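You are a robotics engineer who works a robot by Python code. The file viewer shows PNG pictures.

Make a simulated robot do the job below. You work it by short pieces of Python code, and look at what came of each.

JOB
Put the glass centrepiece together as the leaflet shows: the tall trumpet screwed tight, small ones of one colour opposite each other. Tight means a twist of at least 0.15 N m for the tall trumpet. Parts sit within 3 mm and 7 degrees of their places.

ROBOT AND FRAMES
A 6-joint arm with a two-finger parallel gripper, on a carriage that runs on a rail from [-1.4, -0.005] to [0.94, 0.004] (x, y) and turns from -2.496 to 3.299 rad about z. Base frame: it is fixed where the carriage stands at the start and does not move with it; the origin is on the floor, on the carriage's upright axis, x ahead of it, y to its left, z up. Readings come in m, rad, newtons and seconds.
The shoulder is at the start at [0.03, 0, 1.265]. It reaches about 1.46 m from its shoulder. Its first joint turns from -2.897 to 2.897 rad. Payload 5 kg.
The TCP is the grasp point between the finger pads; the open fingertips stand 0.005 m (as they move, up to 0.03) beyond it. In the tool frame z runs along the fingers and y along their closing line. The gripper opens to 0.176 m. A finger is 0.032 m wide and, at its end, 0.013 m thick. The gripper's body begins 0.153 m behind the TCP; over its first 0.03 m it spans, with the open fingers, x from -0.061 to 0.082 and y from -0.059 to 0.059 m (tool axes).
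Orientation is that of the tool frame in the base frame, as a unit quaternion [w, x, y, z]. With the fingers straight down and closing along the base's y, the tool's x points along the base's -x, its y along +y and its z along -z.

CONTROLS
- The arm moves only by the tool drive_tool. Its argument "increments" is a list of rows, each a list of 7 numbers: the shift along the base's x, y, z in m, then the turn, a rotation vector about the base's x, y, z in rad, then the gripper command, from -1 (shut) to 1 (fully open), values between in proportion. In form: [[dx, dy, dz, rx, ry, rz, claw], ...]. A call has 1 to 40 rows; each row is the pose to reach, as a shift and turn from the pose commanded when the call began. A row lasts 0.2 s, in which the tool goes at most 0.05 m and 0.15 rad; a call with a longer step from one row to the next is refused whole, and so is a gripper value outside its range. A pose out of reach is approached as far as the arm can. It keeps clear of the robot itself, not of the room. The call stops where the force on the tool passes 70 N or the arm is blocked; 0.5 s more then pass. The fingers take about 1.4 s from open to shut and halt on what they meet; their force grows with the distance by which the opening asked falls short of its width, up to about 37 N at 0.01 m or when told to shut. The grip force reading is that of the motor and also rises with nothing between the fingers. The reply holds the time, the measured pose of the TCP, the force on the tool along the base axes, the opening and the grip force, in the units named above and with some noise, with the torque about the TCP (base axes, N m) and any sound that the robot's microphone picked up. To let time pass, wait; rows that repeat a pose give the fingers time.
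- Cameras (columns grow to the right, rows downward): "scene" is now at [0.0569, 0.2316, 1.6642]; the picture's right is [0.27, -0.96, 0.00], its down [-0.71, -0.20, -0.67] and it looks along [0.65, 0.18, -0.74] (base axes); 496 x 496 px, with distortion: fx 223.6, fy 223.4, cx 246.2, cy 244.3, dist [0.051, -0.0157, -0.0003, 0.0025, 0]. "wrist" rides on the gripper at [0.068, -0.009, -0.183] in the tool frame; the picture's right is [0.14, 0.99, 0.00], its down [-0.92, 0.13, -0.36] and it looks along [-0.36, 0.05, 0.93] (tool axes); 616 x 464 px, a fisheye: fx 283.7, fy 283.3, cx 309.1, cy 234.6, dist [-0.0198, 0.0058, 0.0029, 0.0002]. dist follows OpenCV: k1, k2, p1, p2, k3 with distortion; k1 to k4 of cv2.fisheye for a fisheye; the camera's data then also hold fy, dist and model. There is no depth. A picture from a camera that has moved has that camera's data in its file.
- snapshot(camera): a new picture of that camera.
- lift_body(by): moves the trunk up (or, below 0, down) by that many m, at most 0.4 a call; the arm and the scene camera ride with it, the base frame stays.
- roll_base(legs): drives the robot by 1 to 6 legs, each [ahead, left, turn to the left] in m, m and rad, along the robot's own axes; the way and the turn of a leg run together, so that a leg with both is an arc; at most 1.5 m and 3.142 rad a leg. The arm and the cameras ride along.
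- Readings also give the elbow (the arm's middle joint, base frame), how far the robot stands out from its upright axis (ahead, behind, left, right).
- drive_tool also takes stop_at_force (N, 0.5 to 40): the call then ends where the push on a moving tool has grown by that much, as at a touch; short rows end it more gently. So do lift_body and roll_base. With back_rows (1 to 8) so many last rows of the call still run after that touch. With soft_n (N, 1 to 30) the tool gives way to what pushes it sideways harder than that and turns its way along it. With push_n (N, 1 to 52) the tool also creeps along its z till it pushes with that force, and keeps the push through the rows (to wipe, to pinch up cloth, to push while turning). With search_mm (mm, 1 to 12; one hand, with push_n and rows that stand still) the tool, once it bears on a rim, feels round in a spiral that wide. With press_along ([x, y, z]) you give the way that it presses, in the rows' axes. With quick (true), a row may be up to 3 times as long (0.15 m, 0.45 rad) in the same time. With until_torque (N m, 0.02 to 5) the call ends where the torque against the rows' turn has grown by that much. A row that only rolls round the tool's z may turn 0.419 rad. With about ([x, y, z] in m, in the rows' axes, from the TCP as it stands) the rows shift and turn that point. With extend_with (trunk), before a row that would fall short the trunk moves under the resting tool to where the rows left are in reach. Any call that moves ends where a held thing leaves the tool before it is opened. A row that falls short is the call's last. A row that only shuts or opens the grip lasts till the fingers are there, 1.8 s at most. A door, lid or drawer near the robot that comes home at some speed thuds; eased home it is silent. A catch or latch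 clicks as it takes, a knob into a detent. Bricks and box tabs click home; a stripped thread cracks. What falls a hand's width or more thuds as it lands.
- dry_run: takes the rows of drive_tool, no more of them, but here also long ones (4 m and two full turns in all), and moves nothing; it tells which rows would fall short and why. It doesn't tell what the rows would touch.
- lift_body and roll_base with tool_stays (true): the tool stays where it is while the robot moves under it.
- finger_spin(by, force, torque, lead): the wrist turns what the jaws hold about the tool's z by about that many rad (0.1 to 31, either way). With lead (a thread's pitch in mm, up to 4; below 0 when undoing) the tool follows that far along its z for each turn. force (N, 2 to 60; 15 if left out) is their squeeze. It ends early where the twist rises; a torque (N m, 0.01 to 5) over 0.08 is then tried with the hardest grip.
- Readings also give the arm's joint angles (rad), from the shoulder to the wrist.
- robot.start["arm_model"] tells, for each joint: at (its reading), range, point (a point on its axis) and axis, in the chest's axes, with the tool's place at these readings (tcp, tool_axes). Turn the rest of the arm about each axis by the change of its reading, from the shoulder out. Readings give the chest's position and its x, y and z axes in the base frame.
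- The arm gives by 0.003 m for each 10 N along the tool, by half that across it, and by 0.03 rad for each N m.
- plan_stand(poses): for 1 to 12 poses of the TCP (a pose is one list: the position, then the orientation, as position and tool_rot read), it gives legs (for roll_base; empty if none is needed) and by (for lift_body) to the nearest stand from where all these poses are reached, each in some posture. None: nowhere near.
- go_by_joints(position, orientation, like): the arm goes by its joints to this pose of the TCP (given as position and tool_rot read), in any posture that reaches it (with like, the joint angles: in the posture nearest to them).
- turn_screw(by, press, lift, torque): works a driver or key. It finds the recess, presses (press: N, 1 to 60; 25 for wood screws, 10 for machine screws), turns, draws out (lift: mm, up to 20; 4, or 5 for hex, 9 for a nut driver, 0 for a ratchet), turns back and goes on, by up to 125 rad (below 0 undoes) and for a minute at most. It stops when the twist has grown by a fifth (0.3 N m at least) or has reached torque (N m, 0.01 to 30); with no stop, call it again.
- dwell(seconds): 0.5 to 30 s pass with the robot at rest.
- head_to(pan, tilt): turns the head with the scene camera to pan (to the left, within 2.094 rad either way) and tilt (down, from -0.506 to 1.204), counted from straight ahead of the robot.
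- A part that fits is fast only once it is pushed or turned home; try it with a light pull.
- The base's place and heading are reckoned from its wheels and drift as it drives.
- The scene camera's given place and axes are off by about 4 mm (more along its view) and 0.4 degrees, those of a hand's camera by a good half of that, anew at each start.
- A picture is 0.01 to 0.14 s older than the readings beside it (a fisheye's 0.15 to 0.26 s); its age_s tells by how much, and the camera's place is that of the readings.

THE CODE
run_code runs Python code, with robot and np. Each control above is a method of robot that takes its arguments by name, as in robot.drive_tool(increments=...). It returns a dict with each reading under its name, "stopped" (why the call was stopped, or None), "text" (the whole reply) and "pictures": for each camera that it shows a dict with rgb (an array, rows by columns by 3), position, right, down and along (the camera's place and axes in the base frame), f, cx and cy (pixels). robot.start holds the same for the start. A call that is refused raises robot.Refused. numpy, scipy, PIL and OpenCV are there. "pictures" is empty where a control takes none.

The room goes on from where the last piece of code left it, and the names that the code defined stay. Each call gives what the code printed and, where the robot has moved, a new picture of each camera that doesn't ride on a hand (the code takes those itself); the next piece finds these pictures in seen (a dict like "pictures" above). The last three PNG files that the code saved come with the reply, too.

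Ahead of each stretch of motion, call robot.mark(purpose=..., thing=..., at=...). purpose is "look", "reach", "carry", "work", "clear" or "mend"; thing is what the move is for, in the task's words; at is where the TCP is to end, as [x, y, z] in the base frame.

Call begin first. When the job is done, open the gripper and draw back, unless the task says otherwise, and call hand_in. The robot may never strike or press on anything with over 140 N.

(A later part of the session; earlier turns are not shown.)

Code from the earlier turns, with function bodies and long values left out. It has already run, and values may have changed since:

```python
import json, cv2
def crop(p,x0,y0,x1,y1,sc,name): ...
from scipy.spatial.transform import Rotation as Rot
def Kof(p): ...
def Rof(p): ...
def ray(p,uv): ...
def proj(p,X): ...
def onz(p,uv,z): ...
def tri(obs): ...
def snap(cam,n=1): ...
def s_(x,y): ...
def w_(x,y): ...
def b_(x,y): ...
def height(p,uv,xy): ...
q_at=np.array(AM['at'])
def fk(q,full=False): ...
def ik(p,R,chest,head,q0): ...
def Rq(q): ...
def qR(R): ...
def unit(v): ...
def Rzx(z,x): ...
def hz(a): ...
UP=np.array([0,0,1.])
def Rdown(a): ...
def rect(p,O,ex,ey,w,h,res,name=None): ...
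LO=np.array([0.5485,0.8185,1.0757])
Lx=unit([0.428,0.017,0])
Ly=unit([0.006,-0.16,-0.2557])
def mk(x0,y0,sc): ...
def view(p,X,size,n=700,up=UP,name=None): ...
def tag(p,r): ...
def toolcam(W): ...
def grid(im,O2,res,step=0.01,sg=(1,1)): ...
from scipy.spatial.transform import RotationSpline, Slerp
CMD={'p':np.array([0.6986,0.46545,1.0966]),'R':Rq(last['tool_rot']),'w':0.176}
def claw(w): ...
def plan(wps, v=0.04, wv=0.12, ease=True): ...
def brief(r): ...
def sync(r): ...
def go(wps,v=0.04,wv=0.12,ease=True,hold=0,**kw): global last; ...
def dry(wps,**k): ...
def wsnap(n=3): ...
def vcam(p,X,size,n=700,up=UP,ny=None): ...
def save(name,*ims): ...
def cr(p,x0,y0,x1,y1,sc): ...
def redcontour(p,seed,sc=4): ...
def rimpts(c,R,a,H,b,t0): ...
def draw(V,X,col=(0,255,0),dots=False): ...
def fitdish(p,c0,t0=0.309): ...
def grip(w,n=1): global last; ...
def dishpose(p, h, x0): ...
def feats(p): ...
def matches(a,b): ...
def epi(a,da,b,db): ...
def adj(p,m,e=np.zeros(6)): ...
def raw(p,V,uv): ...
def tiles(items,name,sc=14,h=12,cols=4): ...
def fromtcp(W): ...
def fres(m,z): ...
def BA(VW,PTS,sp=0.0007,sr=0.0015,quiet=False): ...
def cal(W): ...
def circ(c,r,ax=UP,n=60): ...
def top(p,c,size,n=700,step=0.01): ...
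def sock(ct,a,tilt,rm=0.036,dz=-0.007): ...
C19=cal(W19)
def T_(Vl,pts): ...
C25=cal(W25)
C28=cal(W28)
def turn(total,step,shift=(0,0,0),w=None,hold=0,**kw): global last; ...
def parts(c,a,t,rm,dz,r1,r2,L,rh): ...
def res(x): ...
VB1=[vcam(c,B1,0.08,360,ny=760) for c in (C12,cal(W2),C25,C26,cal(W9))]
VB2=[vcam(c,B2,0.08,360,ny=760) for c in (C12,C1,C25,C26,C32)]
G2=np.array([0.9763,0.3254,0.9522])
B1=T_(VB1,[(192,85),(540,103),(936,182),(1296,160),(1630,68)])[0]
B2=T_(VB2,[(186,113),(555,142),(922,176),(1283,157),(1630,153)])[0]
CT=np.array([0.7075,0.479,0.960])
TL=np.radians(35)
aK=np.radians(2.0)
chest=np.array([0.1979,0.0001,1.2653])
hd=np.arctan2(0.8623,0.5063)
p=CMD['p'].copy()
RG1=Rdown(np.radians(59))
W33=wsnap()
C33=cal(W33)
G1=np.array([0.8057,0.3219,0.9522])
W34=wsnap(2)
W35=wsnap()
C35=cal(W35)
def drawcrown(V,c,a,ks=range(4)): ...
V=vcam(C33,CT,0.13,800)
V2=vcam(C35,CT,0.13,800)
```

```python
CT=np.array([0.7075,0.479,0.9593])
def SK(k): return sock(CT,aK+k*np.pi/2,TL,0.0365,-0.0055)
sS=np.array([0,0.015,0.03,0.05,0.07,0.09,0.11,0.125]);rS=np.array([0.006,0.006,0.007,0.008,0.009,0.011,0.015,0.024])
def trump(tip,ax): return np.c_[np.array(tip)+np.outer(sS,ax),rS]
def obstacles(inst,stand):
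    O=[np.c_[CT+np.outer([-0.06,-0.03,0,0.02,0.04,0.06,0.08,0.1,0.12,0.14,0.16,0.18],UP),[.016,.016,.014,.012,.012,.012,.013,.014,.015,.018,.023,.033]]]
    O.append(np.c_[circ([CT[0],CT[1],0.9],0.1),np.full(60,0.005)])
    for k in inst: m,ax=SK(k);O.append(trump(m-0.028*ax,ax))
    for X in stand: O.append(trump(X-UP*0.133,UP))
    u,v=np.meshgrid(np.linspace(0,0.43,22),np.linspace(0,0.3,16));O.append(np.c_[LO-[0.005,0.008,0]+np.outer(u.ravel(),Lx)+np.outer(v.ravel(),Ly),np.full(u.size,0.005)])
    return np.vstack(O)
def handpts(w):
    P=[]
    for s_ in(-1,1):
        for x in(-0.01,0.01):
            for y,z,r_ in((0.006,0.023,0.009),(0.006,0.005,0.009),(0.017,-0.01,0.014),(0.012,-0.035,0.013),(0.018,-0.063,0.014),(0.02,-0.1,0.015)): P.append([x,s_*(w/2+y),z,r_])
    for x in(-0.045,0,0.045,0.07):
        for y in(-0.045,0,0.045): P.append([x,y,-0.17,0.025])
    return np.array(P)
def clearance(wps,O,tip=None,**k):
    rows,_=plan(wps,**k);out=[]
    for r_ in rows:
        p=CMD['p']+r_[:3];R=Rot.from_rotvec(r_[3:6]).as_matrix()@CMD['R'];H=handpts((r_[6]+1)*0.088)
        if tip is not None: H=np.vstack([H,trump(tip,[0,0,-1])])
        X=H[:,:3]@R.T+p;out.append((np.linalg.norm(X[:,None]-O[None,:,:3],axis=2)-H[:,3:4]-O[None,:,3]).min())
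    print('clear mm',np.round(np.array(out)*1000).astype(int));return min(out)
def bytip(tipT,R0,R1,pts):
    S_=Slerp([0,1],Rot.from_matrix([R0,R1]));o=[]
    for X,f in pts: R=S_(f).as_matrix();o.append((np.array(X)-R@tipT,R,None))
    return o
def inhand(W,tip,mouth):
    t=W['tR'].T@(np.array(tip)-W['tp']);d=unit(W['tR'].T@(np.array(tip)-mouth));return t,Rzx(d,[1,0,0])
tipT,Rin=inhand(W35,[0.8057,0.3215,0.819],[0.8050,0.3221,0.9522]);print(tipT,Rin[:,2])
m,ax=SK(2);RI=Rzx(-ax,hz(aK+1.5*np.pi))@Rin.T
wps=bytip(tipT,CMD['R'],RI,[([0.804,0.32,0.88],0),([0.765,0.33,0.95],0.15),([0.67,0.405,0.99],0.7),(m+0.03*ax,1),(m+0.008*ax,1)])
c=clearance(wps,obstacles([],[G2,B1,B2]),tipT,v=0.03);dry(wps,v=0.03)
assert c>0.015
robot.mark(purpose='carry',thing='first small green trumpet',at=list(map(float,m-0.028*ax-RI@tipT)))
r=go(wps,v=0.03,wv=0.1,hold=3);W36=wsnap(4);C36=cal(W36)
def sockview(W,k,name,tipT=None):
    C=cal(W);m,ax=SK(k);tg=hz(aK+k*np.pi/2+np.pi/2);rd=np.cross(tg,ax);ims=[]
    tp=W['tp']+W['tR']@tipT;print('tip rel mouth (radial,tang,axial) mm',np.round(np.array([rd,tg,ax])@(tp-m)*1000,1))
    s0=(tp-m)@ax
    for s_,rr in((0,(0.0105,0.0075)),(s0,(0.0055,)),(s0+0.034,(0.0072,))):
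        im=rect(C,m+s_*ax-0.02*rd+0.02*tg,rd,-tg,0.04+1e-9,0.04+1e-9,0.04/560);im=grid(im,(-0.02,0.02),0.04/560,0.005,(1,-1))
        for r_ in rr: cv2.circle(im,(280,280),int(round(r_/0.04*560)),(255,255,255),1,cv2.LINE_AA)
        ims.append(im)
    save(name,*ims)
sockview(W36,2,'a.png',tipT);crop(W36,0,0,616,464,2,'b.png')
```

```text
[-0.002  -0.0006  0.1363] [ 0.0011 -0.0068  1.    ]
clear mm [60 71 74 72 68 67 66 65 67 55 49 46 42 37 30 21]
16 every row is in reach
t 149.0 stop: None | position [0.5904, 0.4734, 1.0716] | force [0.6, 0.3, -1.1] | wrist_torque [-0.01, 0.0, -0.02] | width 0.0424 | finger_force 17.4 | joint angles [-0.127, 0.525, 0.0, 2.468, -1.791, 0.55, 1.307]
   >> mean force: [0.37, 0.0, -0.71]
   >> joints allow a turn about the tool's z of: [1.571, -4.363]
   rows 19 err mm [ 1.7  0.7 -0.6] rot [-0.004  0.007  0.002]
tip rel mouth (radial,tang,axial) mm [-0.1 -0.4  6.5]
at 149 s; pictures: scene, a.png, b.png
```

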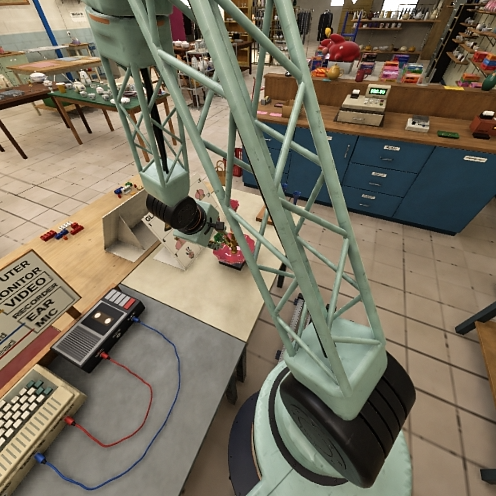

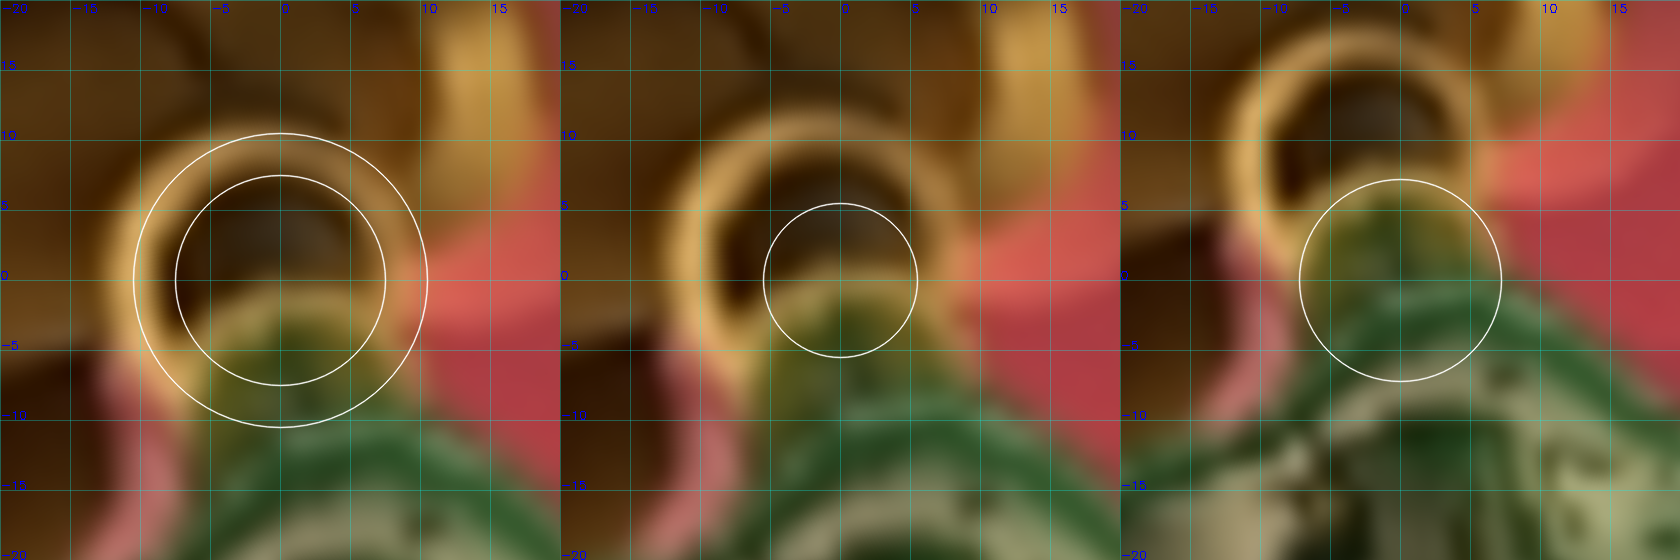

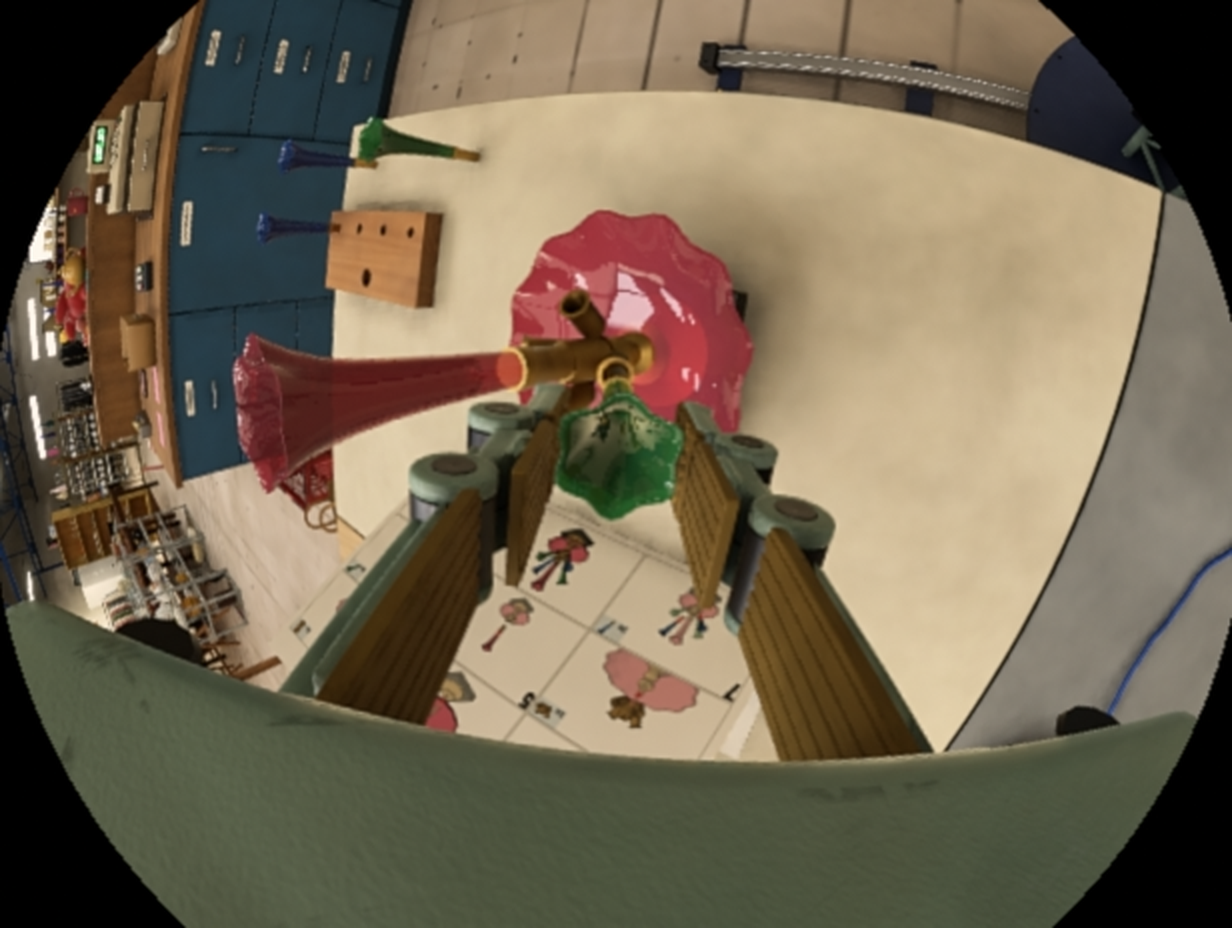

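```python
def insert(k,dr,dt,depth=0.042,f=4):
    m,ax=SK(k);tg=hz(aK+k*np.pi/2+np.pi/2);rd=np.cross(tg,ax);p=CMD['p']+dr*rd+dt*tg
    return go([(p-0.003*ax,None,None),(p-depth*ax,None,None)],v=0.003,ease=False,stop_at_force=f,soft_n=1.5)
r=insert(2,-0.0015,0);W37=wsnap(4);sockview(W37,2,'a.png',tipT)
```

```text
t 152.2 stop: stopped in row 14: the force on the tool changed by as much as was asked; the commanded pose now lies on the row's line, as far along as the tool got | position [0.6109, 0.4738, 1.0453] | force [-0.7, -1.0, 0.7] | wrist_torque [-0.03, 0.05, -0.01] | width 0.0422 | finger_force 16.8 | joint angles [-0.082, 0.576, 0.0, 2.45, -1.885, 0.546, 1.372]
   >> joints allow a turn about the tool's z of: [1.571, -4.363]
   >> stopped in row 14: the force on the tool changed by as much as was asked; the commanded pose now lies on the row's line, as far along as the tool got
   rows 15 err mm [-3.1  0.2  6.6] rot [-0.003  0.014 -0.005]
tip rel mouth (radial,tang,axial) mm [ -0.8   0.4 -26.8]
at 152 s; pictures: scene, a.png
```

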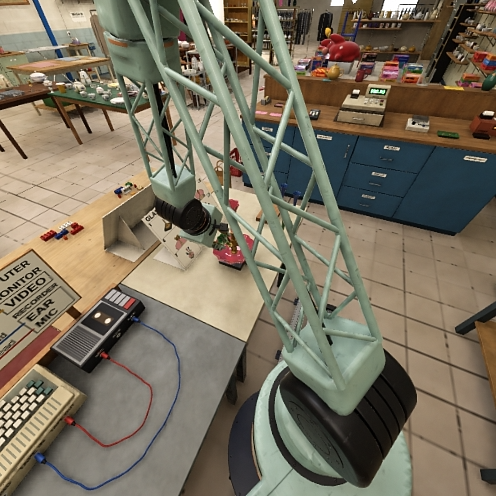

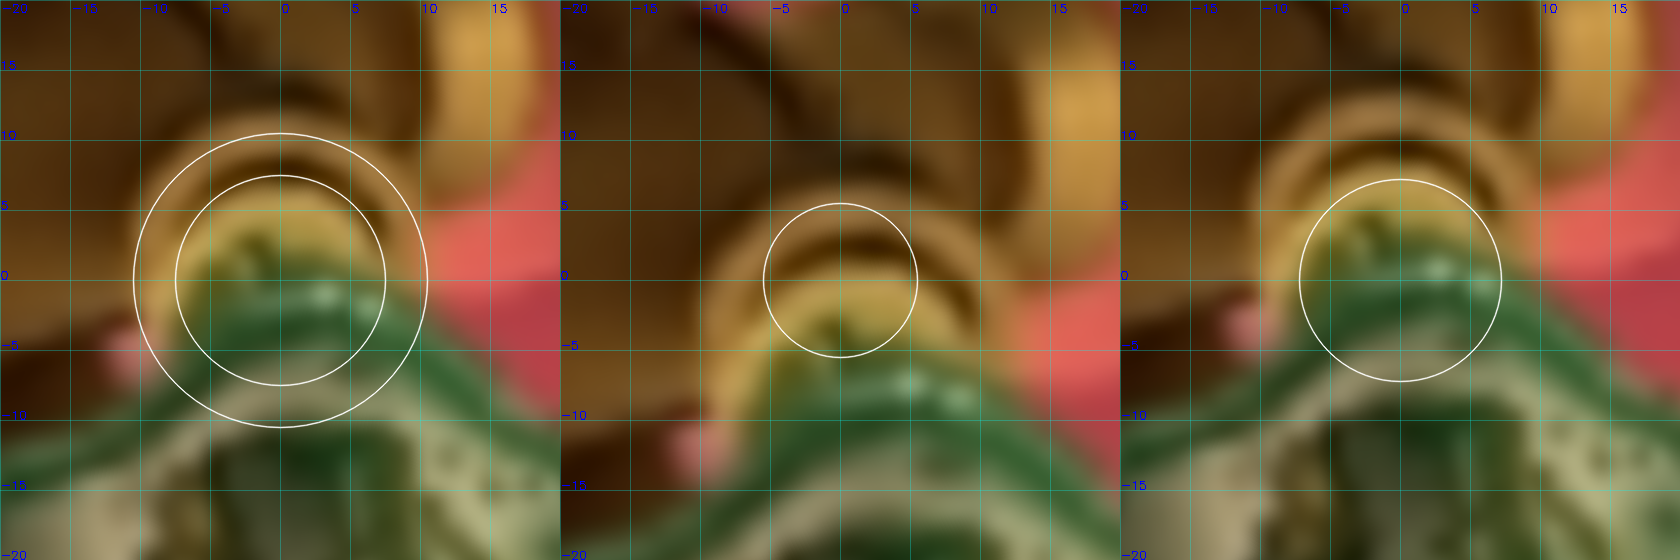

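```python
def axial(k,r,tipT):
    m,ax=SK(k);return round(float((np.array(r['position'])+Rq(r['tool_rot'])@tipT-m)@ax*1000),1),round(float(np.array(r.get('mean force',r['force']))@ax),1)
m,ax=SK(2)
robot.mark(purpose='work',thing='first small green trumpet',at=list(map(float,CMD['p']-0.001*ax)))
r=go([(CMD['p']-0.003*ax,None,None)],v=0.001,ease=False,hold=3,stop_at_force=12);print(axial(2,r,tipT));W38=wsnap(4);sockview(W38,2,'a.png',tipT)
```

```text
t 153.9 stop: None | position [0.6106, 0.4742, 1.0449] | force [-5.2, 0.1, 8.8] | wrist_torque [0.01, -0.07, -0.02] | width 0.0422 | finger_force 17.2 | joint angles [-0.084, 0.579, 0.0, 2.45, -1.89, 0.55, 1.382]
   >> mean force: [-4.11, -0.09, 6.02]
   >> joints allow a turn about the tool's z of: [1.571, -4.363]
   rows 6 err mm [-2.   0.3  2.1] rot [ 0.002 -0.003  0.002]
(-27.0, 7.3)
tip rel mouth (radial,tang,axial) mm [ -0.8  -0.4 -27. ]
at 154 s; pictures: scene, a.png
```

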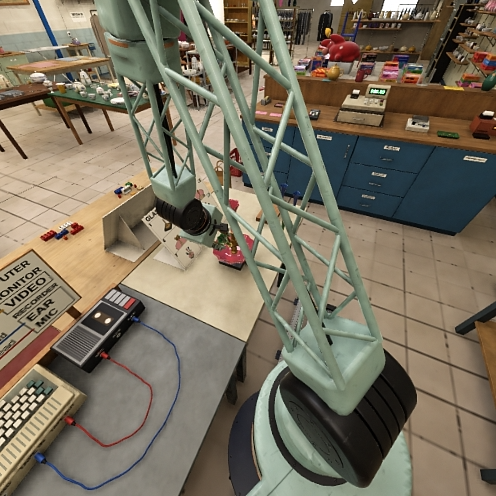

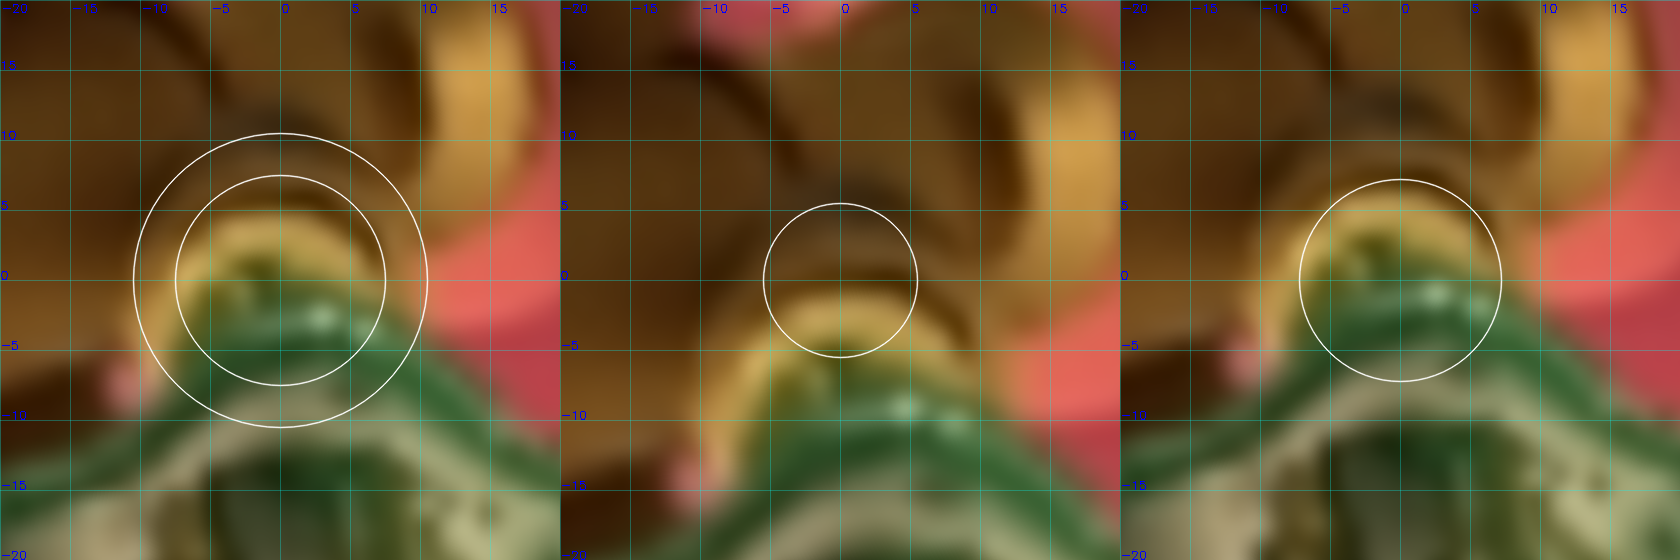

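```python
p_in=CMD['p'].copy()
r=go([(p_in+0.0042*ax,None,None)],v=0.0012,ease=False,hold=4);print(axial(2,r,tipT))
```

```text
t 155.6 stop: None | position [0.6117, 0.4736, 1.0468] | force [-0.3, 0.0, -0.9] | wrist_torque [-0.02, 0.01, 0.05] | width 0.0422 | finger_force 17.2 | joint angles [-0.084, 0.576, 0.0, 2.452, -1.885, 0.546, 1.374]
   >> mean force: [0.16, -0.47, -0.52]
   >> joints allow a turn about the tool's z of: [1.571, -4.363]
   rows 8 err mm [ 1.5 -0.2  0.5] rot [ 0.001 -0.001  0.   ]
(-26.0, -0.5)
at 156 s; pictures: scene
```

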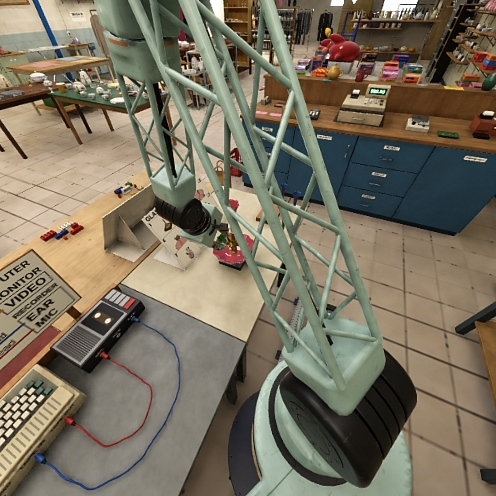

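```python
r=go([(p_in-0.0028*ax,None,None)],v=0.0014,ease=False,hold=4,stop_at_force=20);print(axial(2,r,tipT));W39=wsnap(4);sockview(W39,2,'a.png',tipT)
```

```text
t 157.8 stop: None | position [0.61, 0.4734, 1.0454] | force [-8.4, -0.3, 11.9] | wrist_torque [0.01, 0.01, 0.02] | width 0.0422 | finger_force 16.5 | joint angles [-0.082, 0.579, 0.0, 2.452, -1.894, 0.548, 1.384]
   >> mean force: [-8.3, -0.13, 11.92]
   >> joints allow a turn about the tool's z of: [1.571, -4.363]
   rows 10 err mm [-4.2 -0.5  4.9] rot [ 0.004 -0.001  0.001]
(-26.2, 14.5)
tip rel mouth (radial,tang,axial) mm [ -0.3   0.2 -26.2]
at 158 s; pictures: scene, a.png
```

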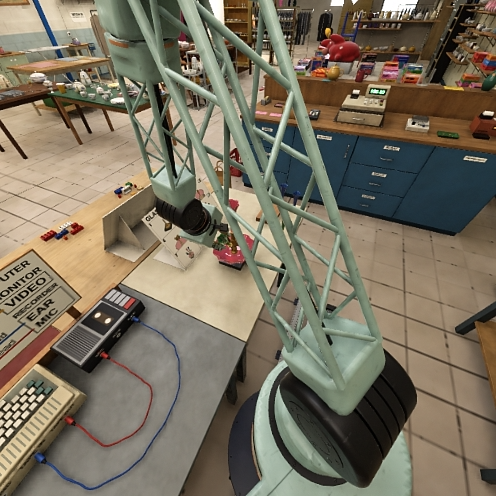

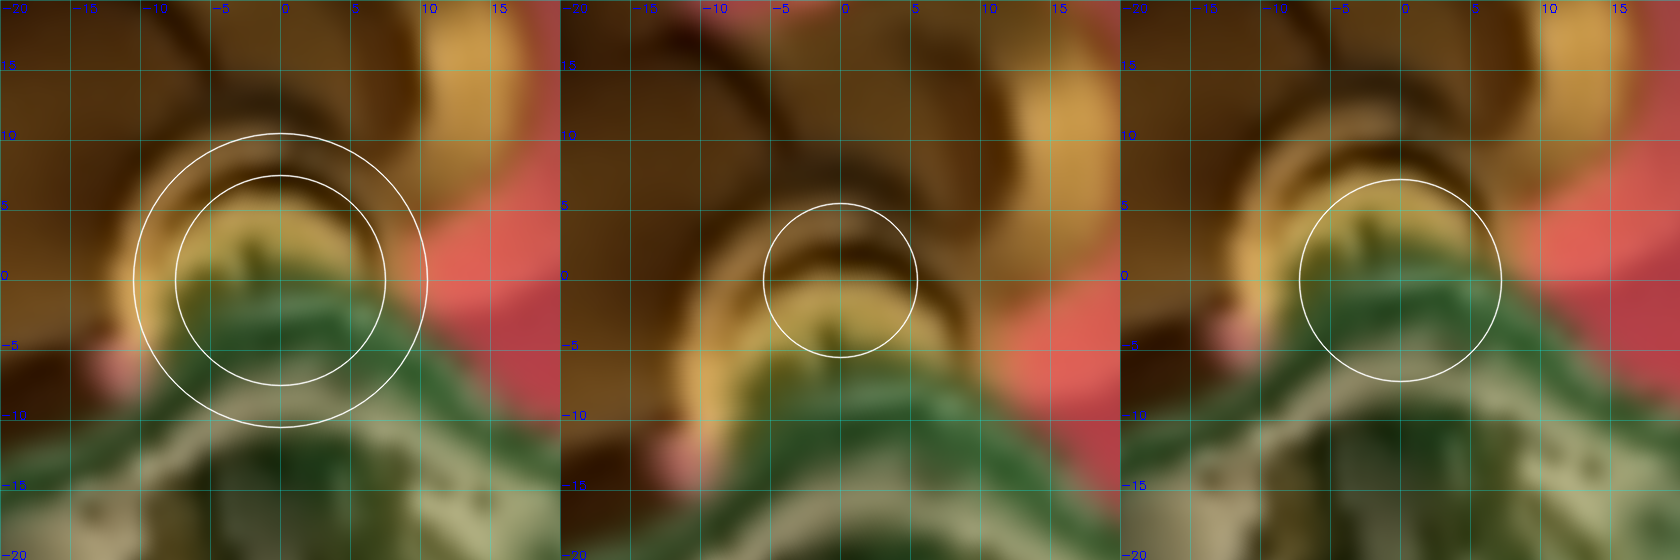

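```python
p=CMD['p']+0.0058*ax
robot.mark(purpose='clear',thing='first small green trumpet',at=list(map(float,p+0.045*ax)))
r=go([(p,None,None),(p,None,0.064)],v=0.003,ease=False,hold=4);W40=wsnap(3)
def seatview(W,k,name):
    C=cal(W);m,ax=SK(k);tg=hz(aK+k*np.pi/2+np.pi/2);rd=np.cross(tg,ax);ims=[]
    for s_,sz,rr in((0,0.04,(0.0105,)),(0.0072,0.04,(0.0072,)),(0.1065,0.08,(0.024,))):
        im=rect(C,m+s_*ax-sz/2*rd+sz/2*tg,rd,-tg,sz+1e-9,sz+1e-9,sz/560);im=grid(im,(-sz/2,sz/2),sz/560,0.005,(1,-1))
        for r_ in rr: cv2.circle(im,(280,280),int(round(r_/sz*560)),(255,255,255),1,cv2.LINE_AA)
        ims.append(im)
    save(name,*ims)
seatview(W40,2,'a.png')
def SL(R0,R1,f): return Slerp([0,1],Rot.from_matrix([R0,R1]))(f).as_matrix()
RG2=Rdown(np.radians(105));R0=CMD['R']
wps=[(p+0.05*ax,None,None),([0.60,0.40,1.115],SL(R0,RG2,0.2),None),([0.76,0.335,1.10],SL(R0,RG2,0.65),None),([0.94,0.326,1.04],RG2,None),([G2[0],G2[1],0.998],RG2,None)]
c=clearance(wps,obstacles([2],[G2,B1,B2]),v=0.035);dry(wps,v=0.035)
```

```text
t 159.5 stop: None | position [0.61, 0.4731, 1.0459] | force [0.5, -0.5, 0.0] | wrist_torque [0.02, 0.01, -0.02] | width 0.064 | finger_force 0.1 | joint angles [-0.082, 0.578, 0.0, 2.452, -1.892, 0.546, 1.382]
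   >> mean force: [-0.05, -0.01, 0.26]
   >> joints allow a turn about the tool's z of: [1.571, -4.363]
   rows 7 err mm [-0.9 -0.7  0.6] rot [ 0.004 -0.001  0.001]
clear mm [  5  15  24  40  49  50  55  70  89  98 104 109  96  69  47  29  19  17]
18 every row is in reach
at 160 s; pictures: scene, a.png
```

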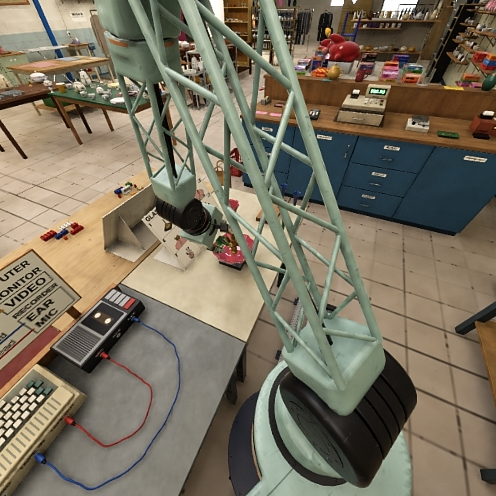

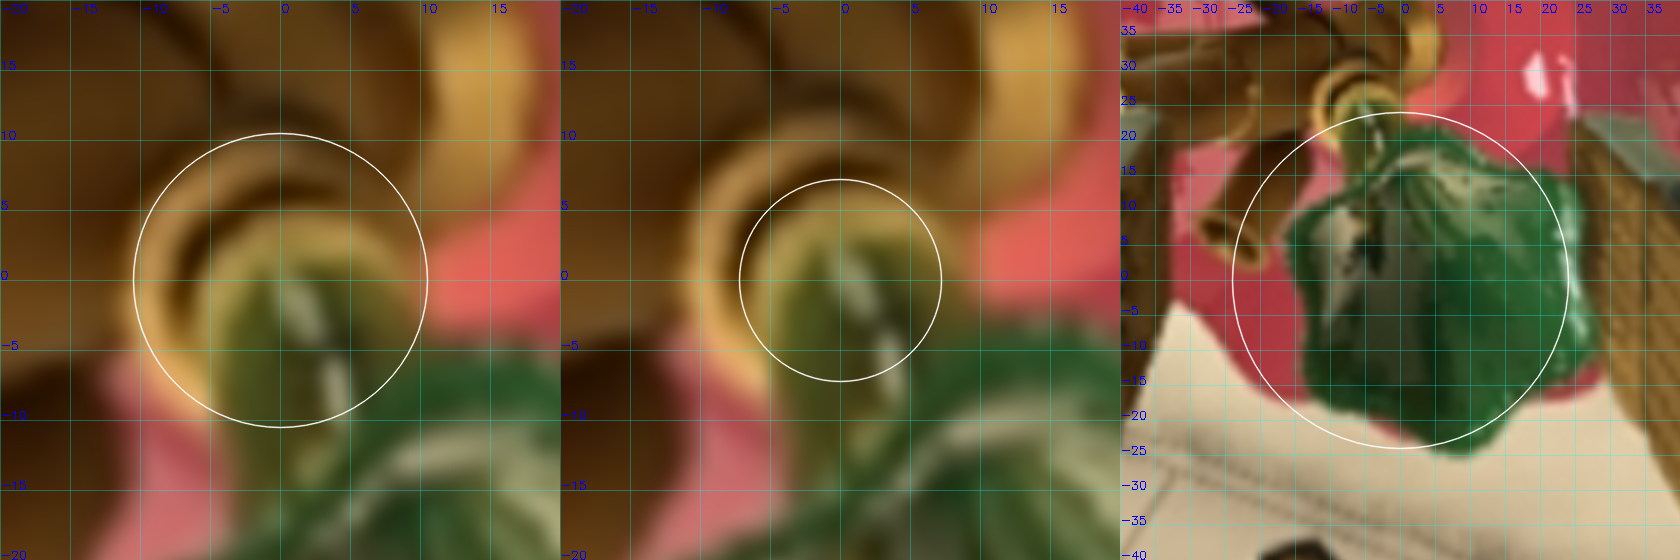

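```python
wps[0]=(p+0.05*ax,None,0.076);wps[-1]=(wps[-1][0],RG2,0.064)
robot.mark(purpose='reach',thing='second small green trumpet',at=[float(G2[0]),float(G2[1]),0.956])
r=go(wps,v=0.035,hold=2);W41=wsnap();C41=cal(W41)
save('a.png',top(C41,G2,0.07,700),top(C41,[G2[0],G2[1],0.819],0.07,700));crop(W41,0,0,616,464,2,'b.png')
```

```text
t 164.1 stop: None | position [0.9761, 0.3251, 0.998] | force [0.0, -0.1, 0.2] | wrist_torque [0.04, -0.03, 0.0] | width 0.0635 | finger_force 0.0 | joint angles [0.667, 0.81, 0.0, 1.688, 0.0, 0.646, -1.464]
   >> mean force: [0.35, -0.05, -0.24]
   >> joints allow a turn about the tool's z of: [4.363, -1.396]
   rows 20 err mm [-0.2 -0.3  0. ] rot [-0.     0.003  0.005]
at 164 s; pictures: scene, a.png, b.png
```

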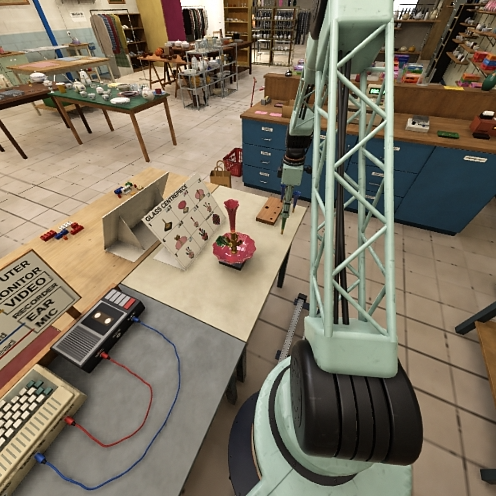

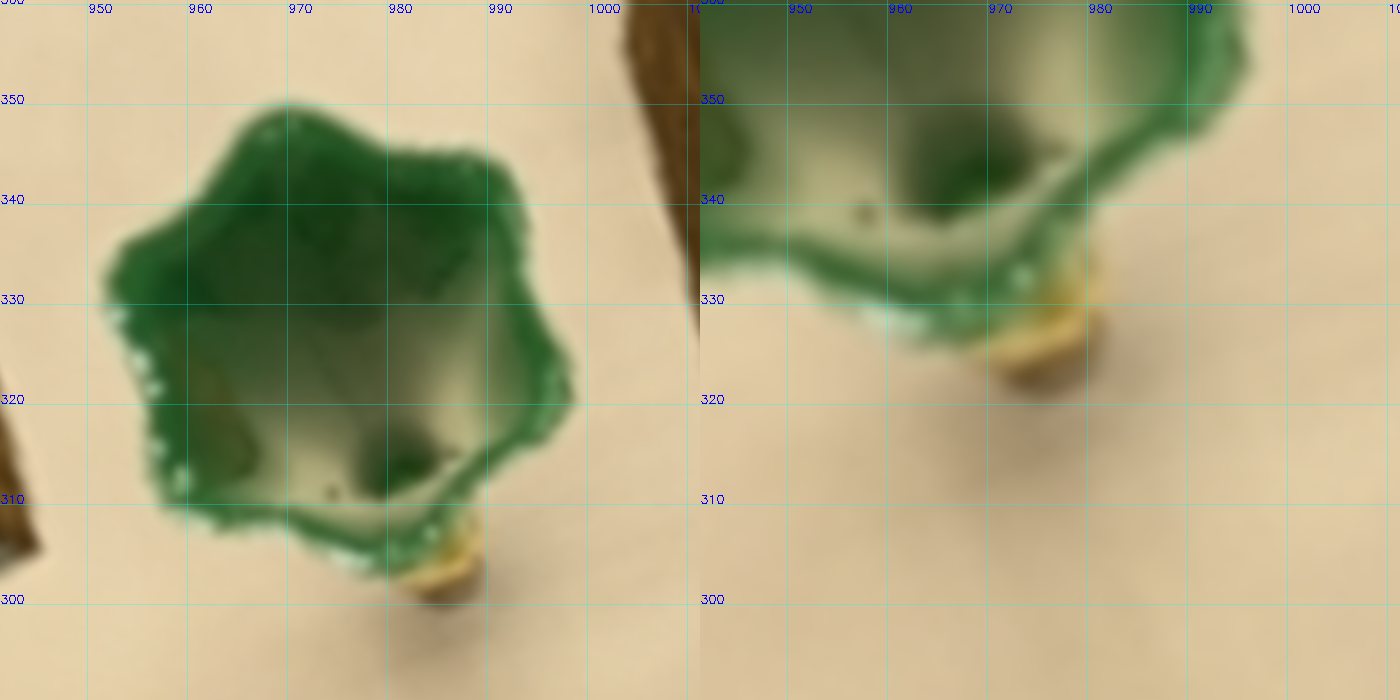

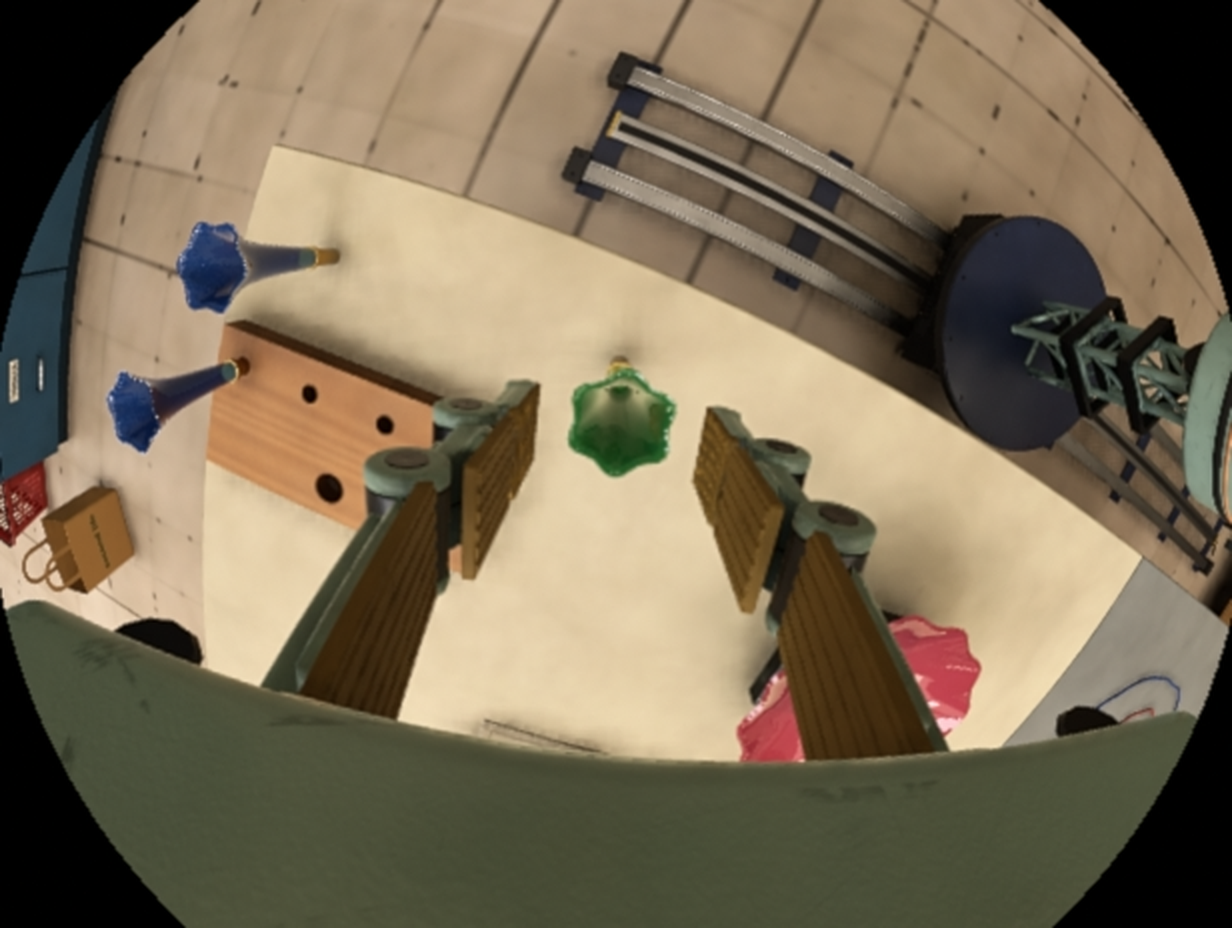

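```python
G2=np.array([0.9752,0.3265,0.9522])
r=go([([G2[0]+0.0002,G2[1],0.956],None,0.058)],v=0.015,hold=1)
r=grip(0.036);W42=wsnap();C42=cal(W42)
save('a.png',top(C42,G2,0.06,600),top(C42,[G2[0],G2[1],0.819],0.06,600))
```

```text
t 165.5 stop: None | position [0.9761, 0.3259, 0.9564] | force [0.1, 0.1, -0.1] | wrist_torque [-0.04, -0.01, 0.01] | width 0.0602 | finger_force 0.1 | joint angles [0.665, 0.859, 0.0, 1.693, 0.0, 0.59, -1.463]
   >> joints allow a turn about the tool's z of: [4.363, -1.571]
   rows 6 err mm [ 0.7 -0.6  0.4] rot [0.    0.    0.005]
t 166.2 stop: None | position [0.976, 0.3258, 0.9567] | force [0.3, -0.1, 0.0] | wrist_torque [0.0, 0.01, 0.0] | width 0.0422 | finger_force 20.1 | joint angles [0.665, 0.859, 0.0, 1.693, 0.0, 0.59, -1.463]
   >> mean force: [0.37, -0.16, -0.04]
   >> joints allow a turn about the tool's z of: [4.363, -1.571]
at 166 s; pictures: scene, a.png
```

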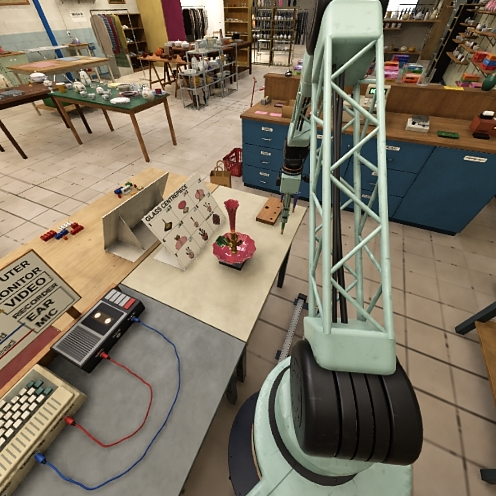

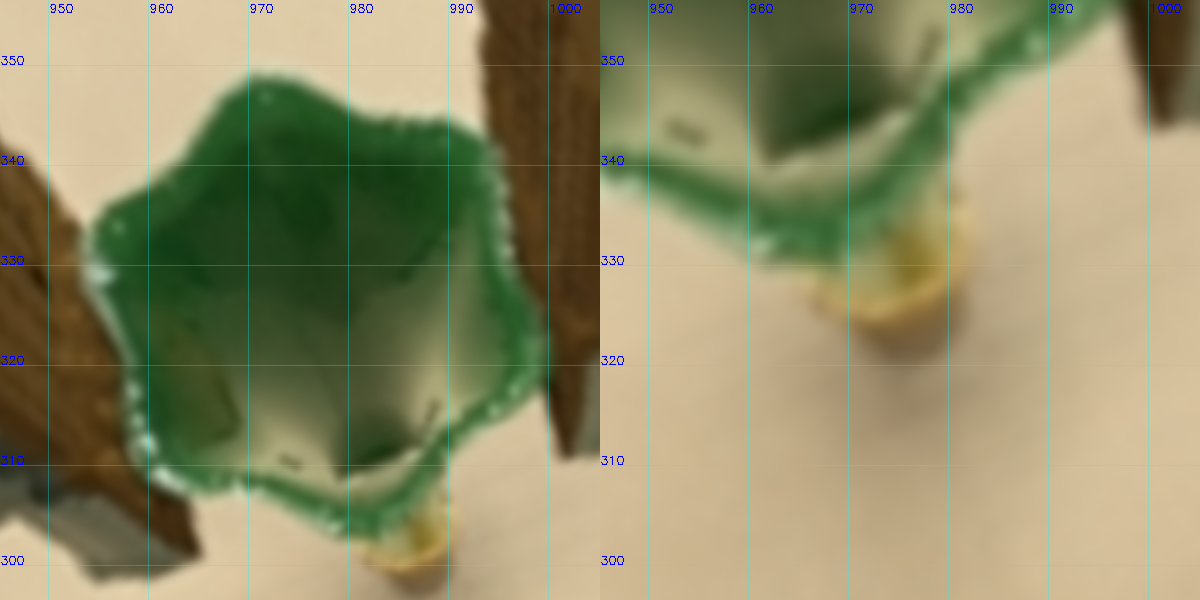

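```python
tipT,Rin=inhand(W42,[0.9762,0.3260,0.819],[0.9767,0.3257,0.9522]);print(tipT,Rin[:,2])
m,ax=SK(0);RI=Rzx(-ax,hz(aK+1.5*np.pi))@Rin.T
wps=bytip(tipT,CMD['R'],RI,[([0.972,0.328,0.86],0),([0.89,0.39,0.965],0.45),(m+0.04*ax,1),(m+0.008*ax,1)])
c=clearance(wps,obstacles([2],[B1,B2]),tipT,v=0.03);dry(wps,v=0.03)
assert c>0.015
robot.mark(purpose='carry',thing='second small green trumpet',at=list(map(float,m-0.027*ax-RI@tipT)))
r=go(wps,v=0.03,wv=0.1,hold=2);W43=wsnap(4)
sockview(W43,0,'a.png',tipT);crop(W43,0,0,616,464,2,'b.png')
```

```text
[-0.0001 -0.0002  0.1377] [-0.0032  0.003   1.    ]
clear mm [141 147 160 167 146 126 106  81  67  68  40  28  21]
13 every row is in reach
t 169.5 stop: None | position [0.8284, 0.4837, 1.0753] | force [-0.3, -0.6, -0.6] | wrist_torque [-0.01, -0.02, 0.0] | width 0.0422 | finger_force 20.0 | joint angles [0.515, 0.918, 0.0, 1.368, 0.271, 1.41, -1.203]
   >> mean force: [-0.11, 0.22, -0.65]
   >> joints allow a turn about the tool's z of: [4.189, -1.745]
   rows 15 err mm [1.5 0.2 1.8] rot [-0.001 -0.005 -0.   ]
tip rel mouth (radial,tang,axial) mm [ 0.8  0.1 10.3]
at 170 s; pictures: scene, a.png, b.png
```

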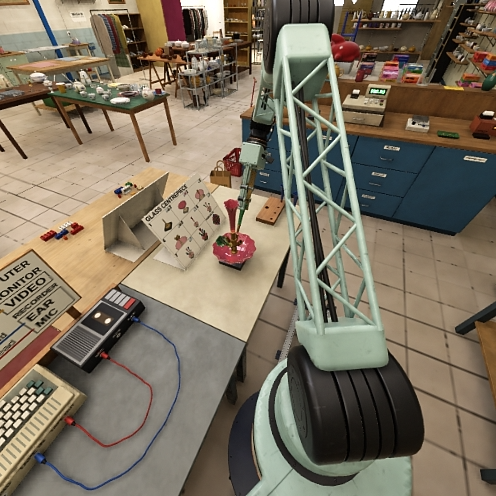

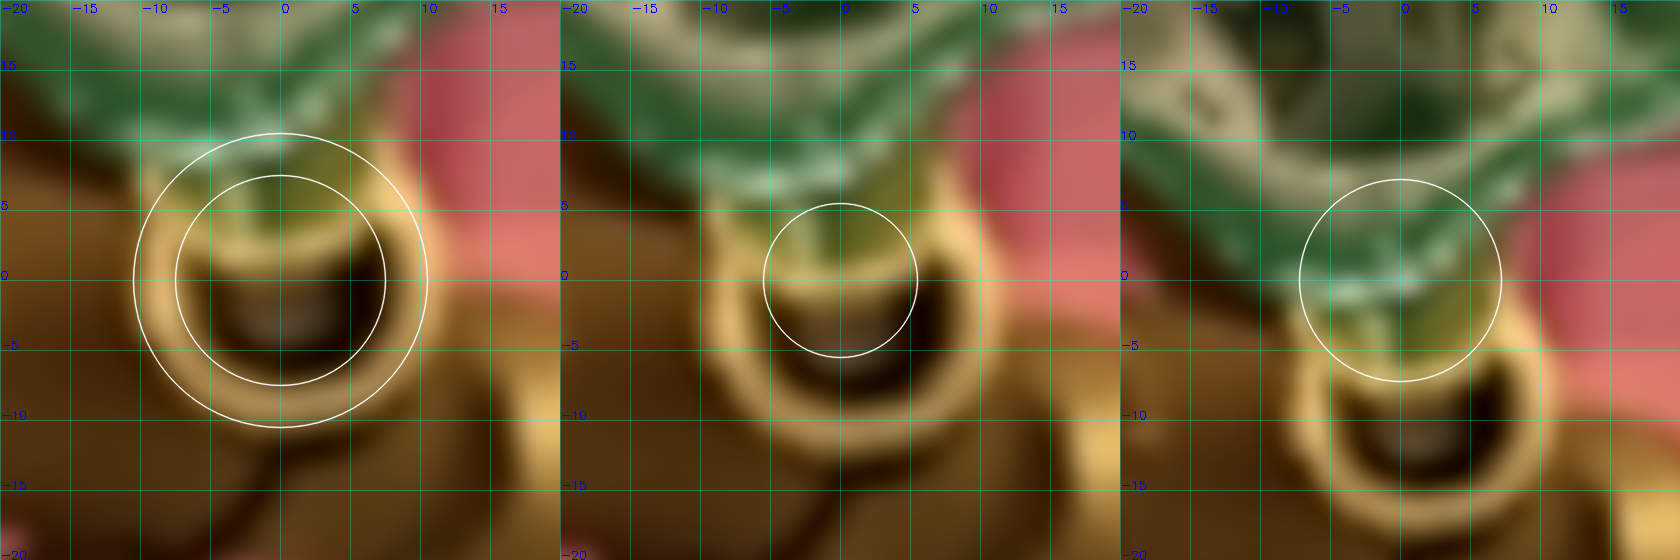

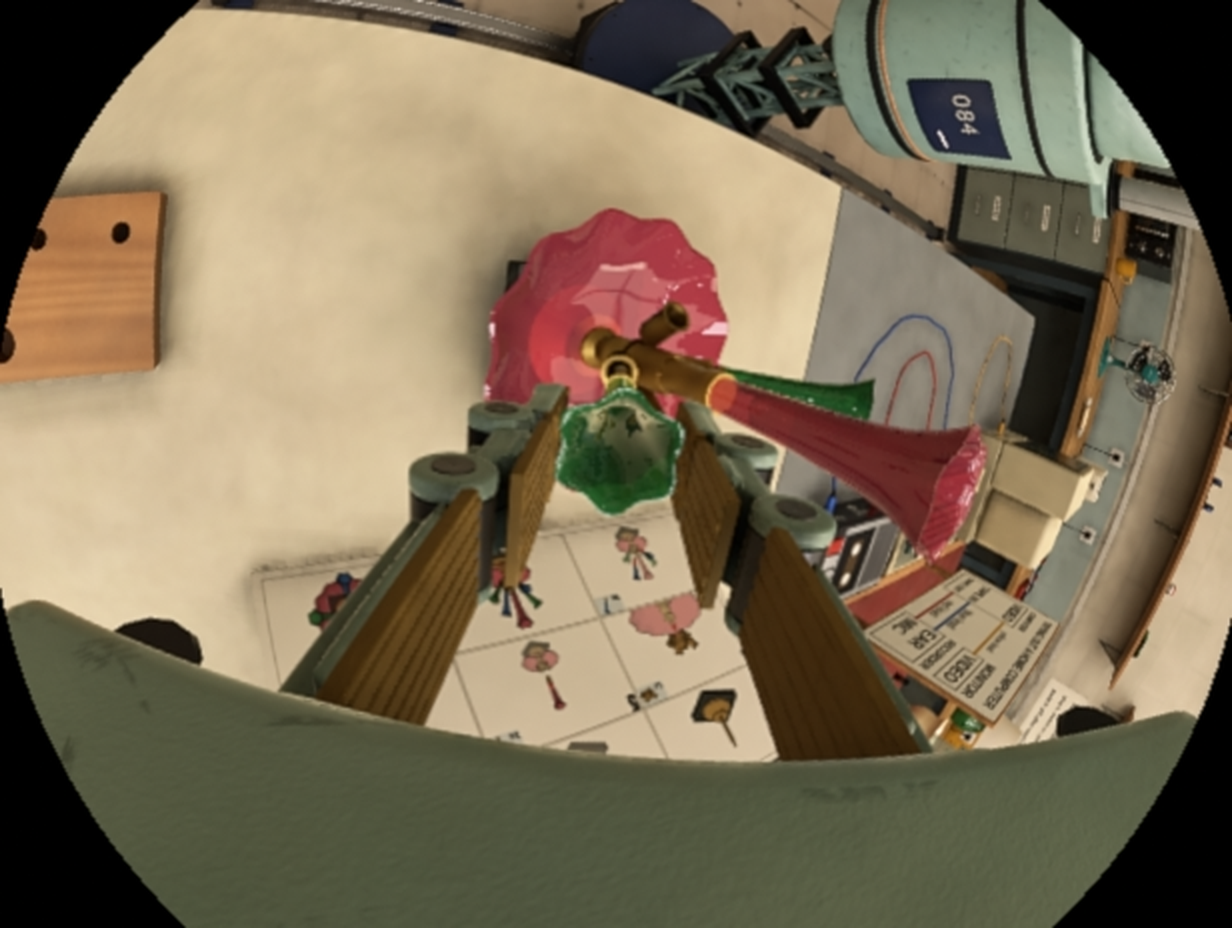

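```python
r=insert(0,0.0003,0.0002,f=6);print(axial(0,r,tipT));W44=wsnap(3);sockview(W44,0,'a.png',tipT)
save('b.png',top(C41,B2,0.07,440),top(C41,B1,0.07,440),top(C42,B2,0.07,440),top(C42,B1,0.07,440))
```

```text
t 173.0 stop: stopped in row 15: the force on the tool changed by as much as was asked; the commanded pose now lies on the row's line, as far along as the tool got | position [0.8058, 0.4822, 1.0445] | force [0.9, -0.9, 2.1] | wrist_torque [-0.05, -0.02, 0.01] | width 0.0422 | finger_force 20.1 | joint angles [0.504, 0.925, 0.0, 1.431, 0.279, 1.34, -1.213]
   >> joints allow a turn about the tool's z of: [4.189, -1.745]
   >> stopped in row 15: the force on the tool changed by as much as was asked; the commanded pose now lies on the row's line, as far along as the tool got
   rows 15 err mm [ 2.7 -0.6  5.5] rot [-0.002 -0.003  0.   ]
(-27.9, 2.2)
tip rel mouth (radial,tang,axial) mm [ -0.3  -0.8 -27.9]
at 173 s; pictures: scene, a.png, b.png
```

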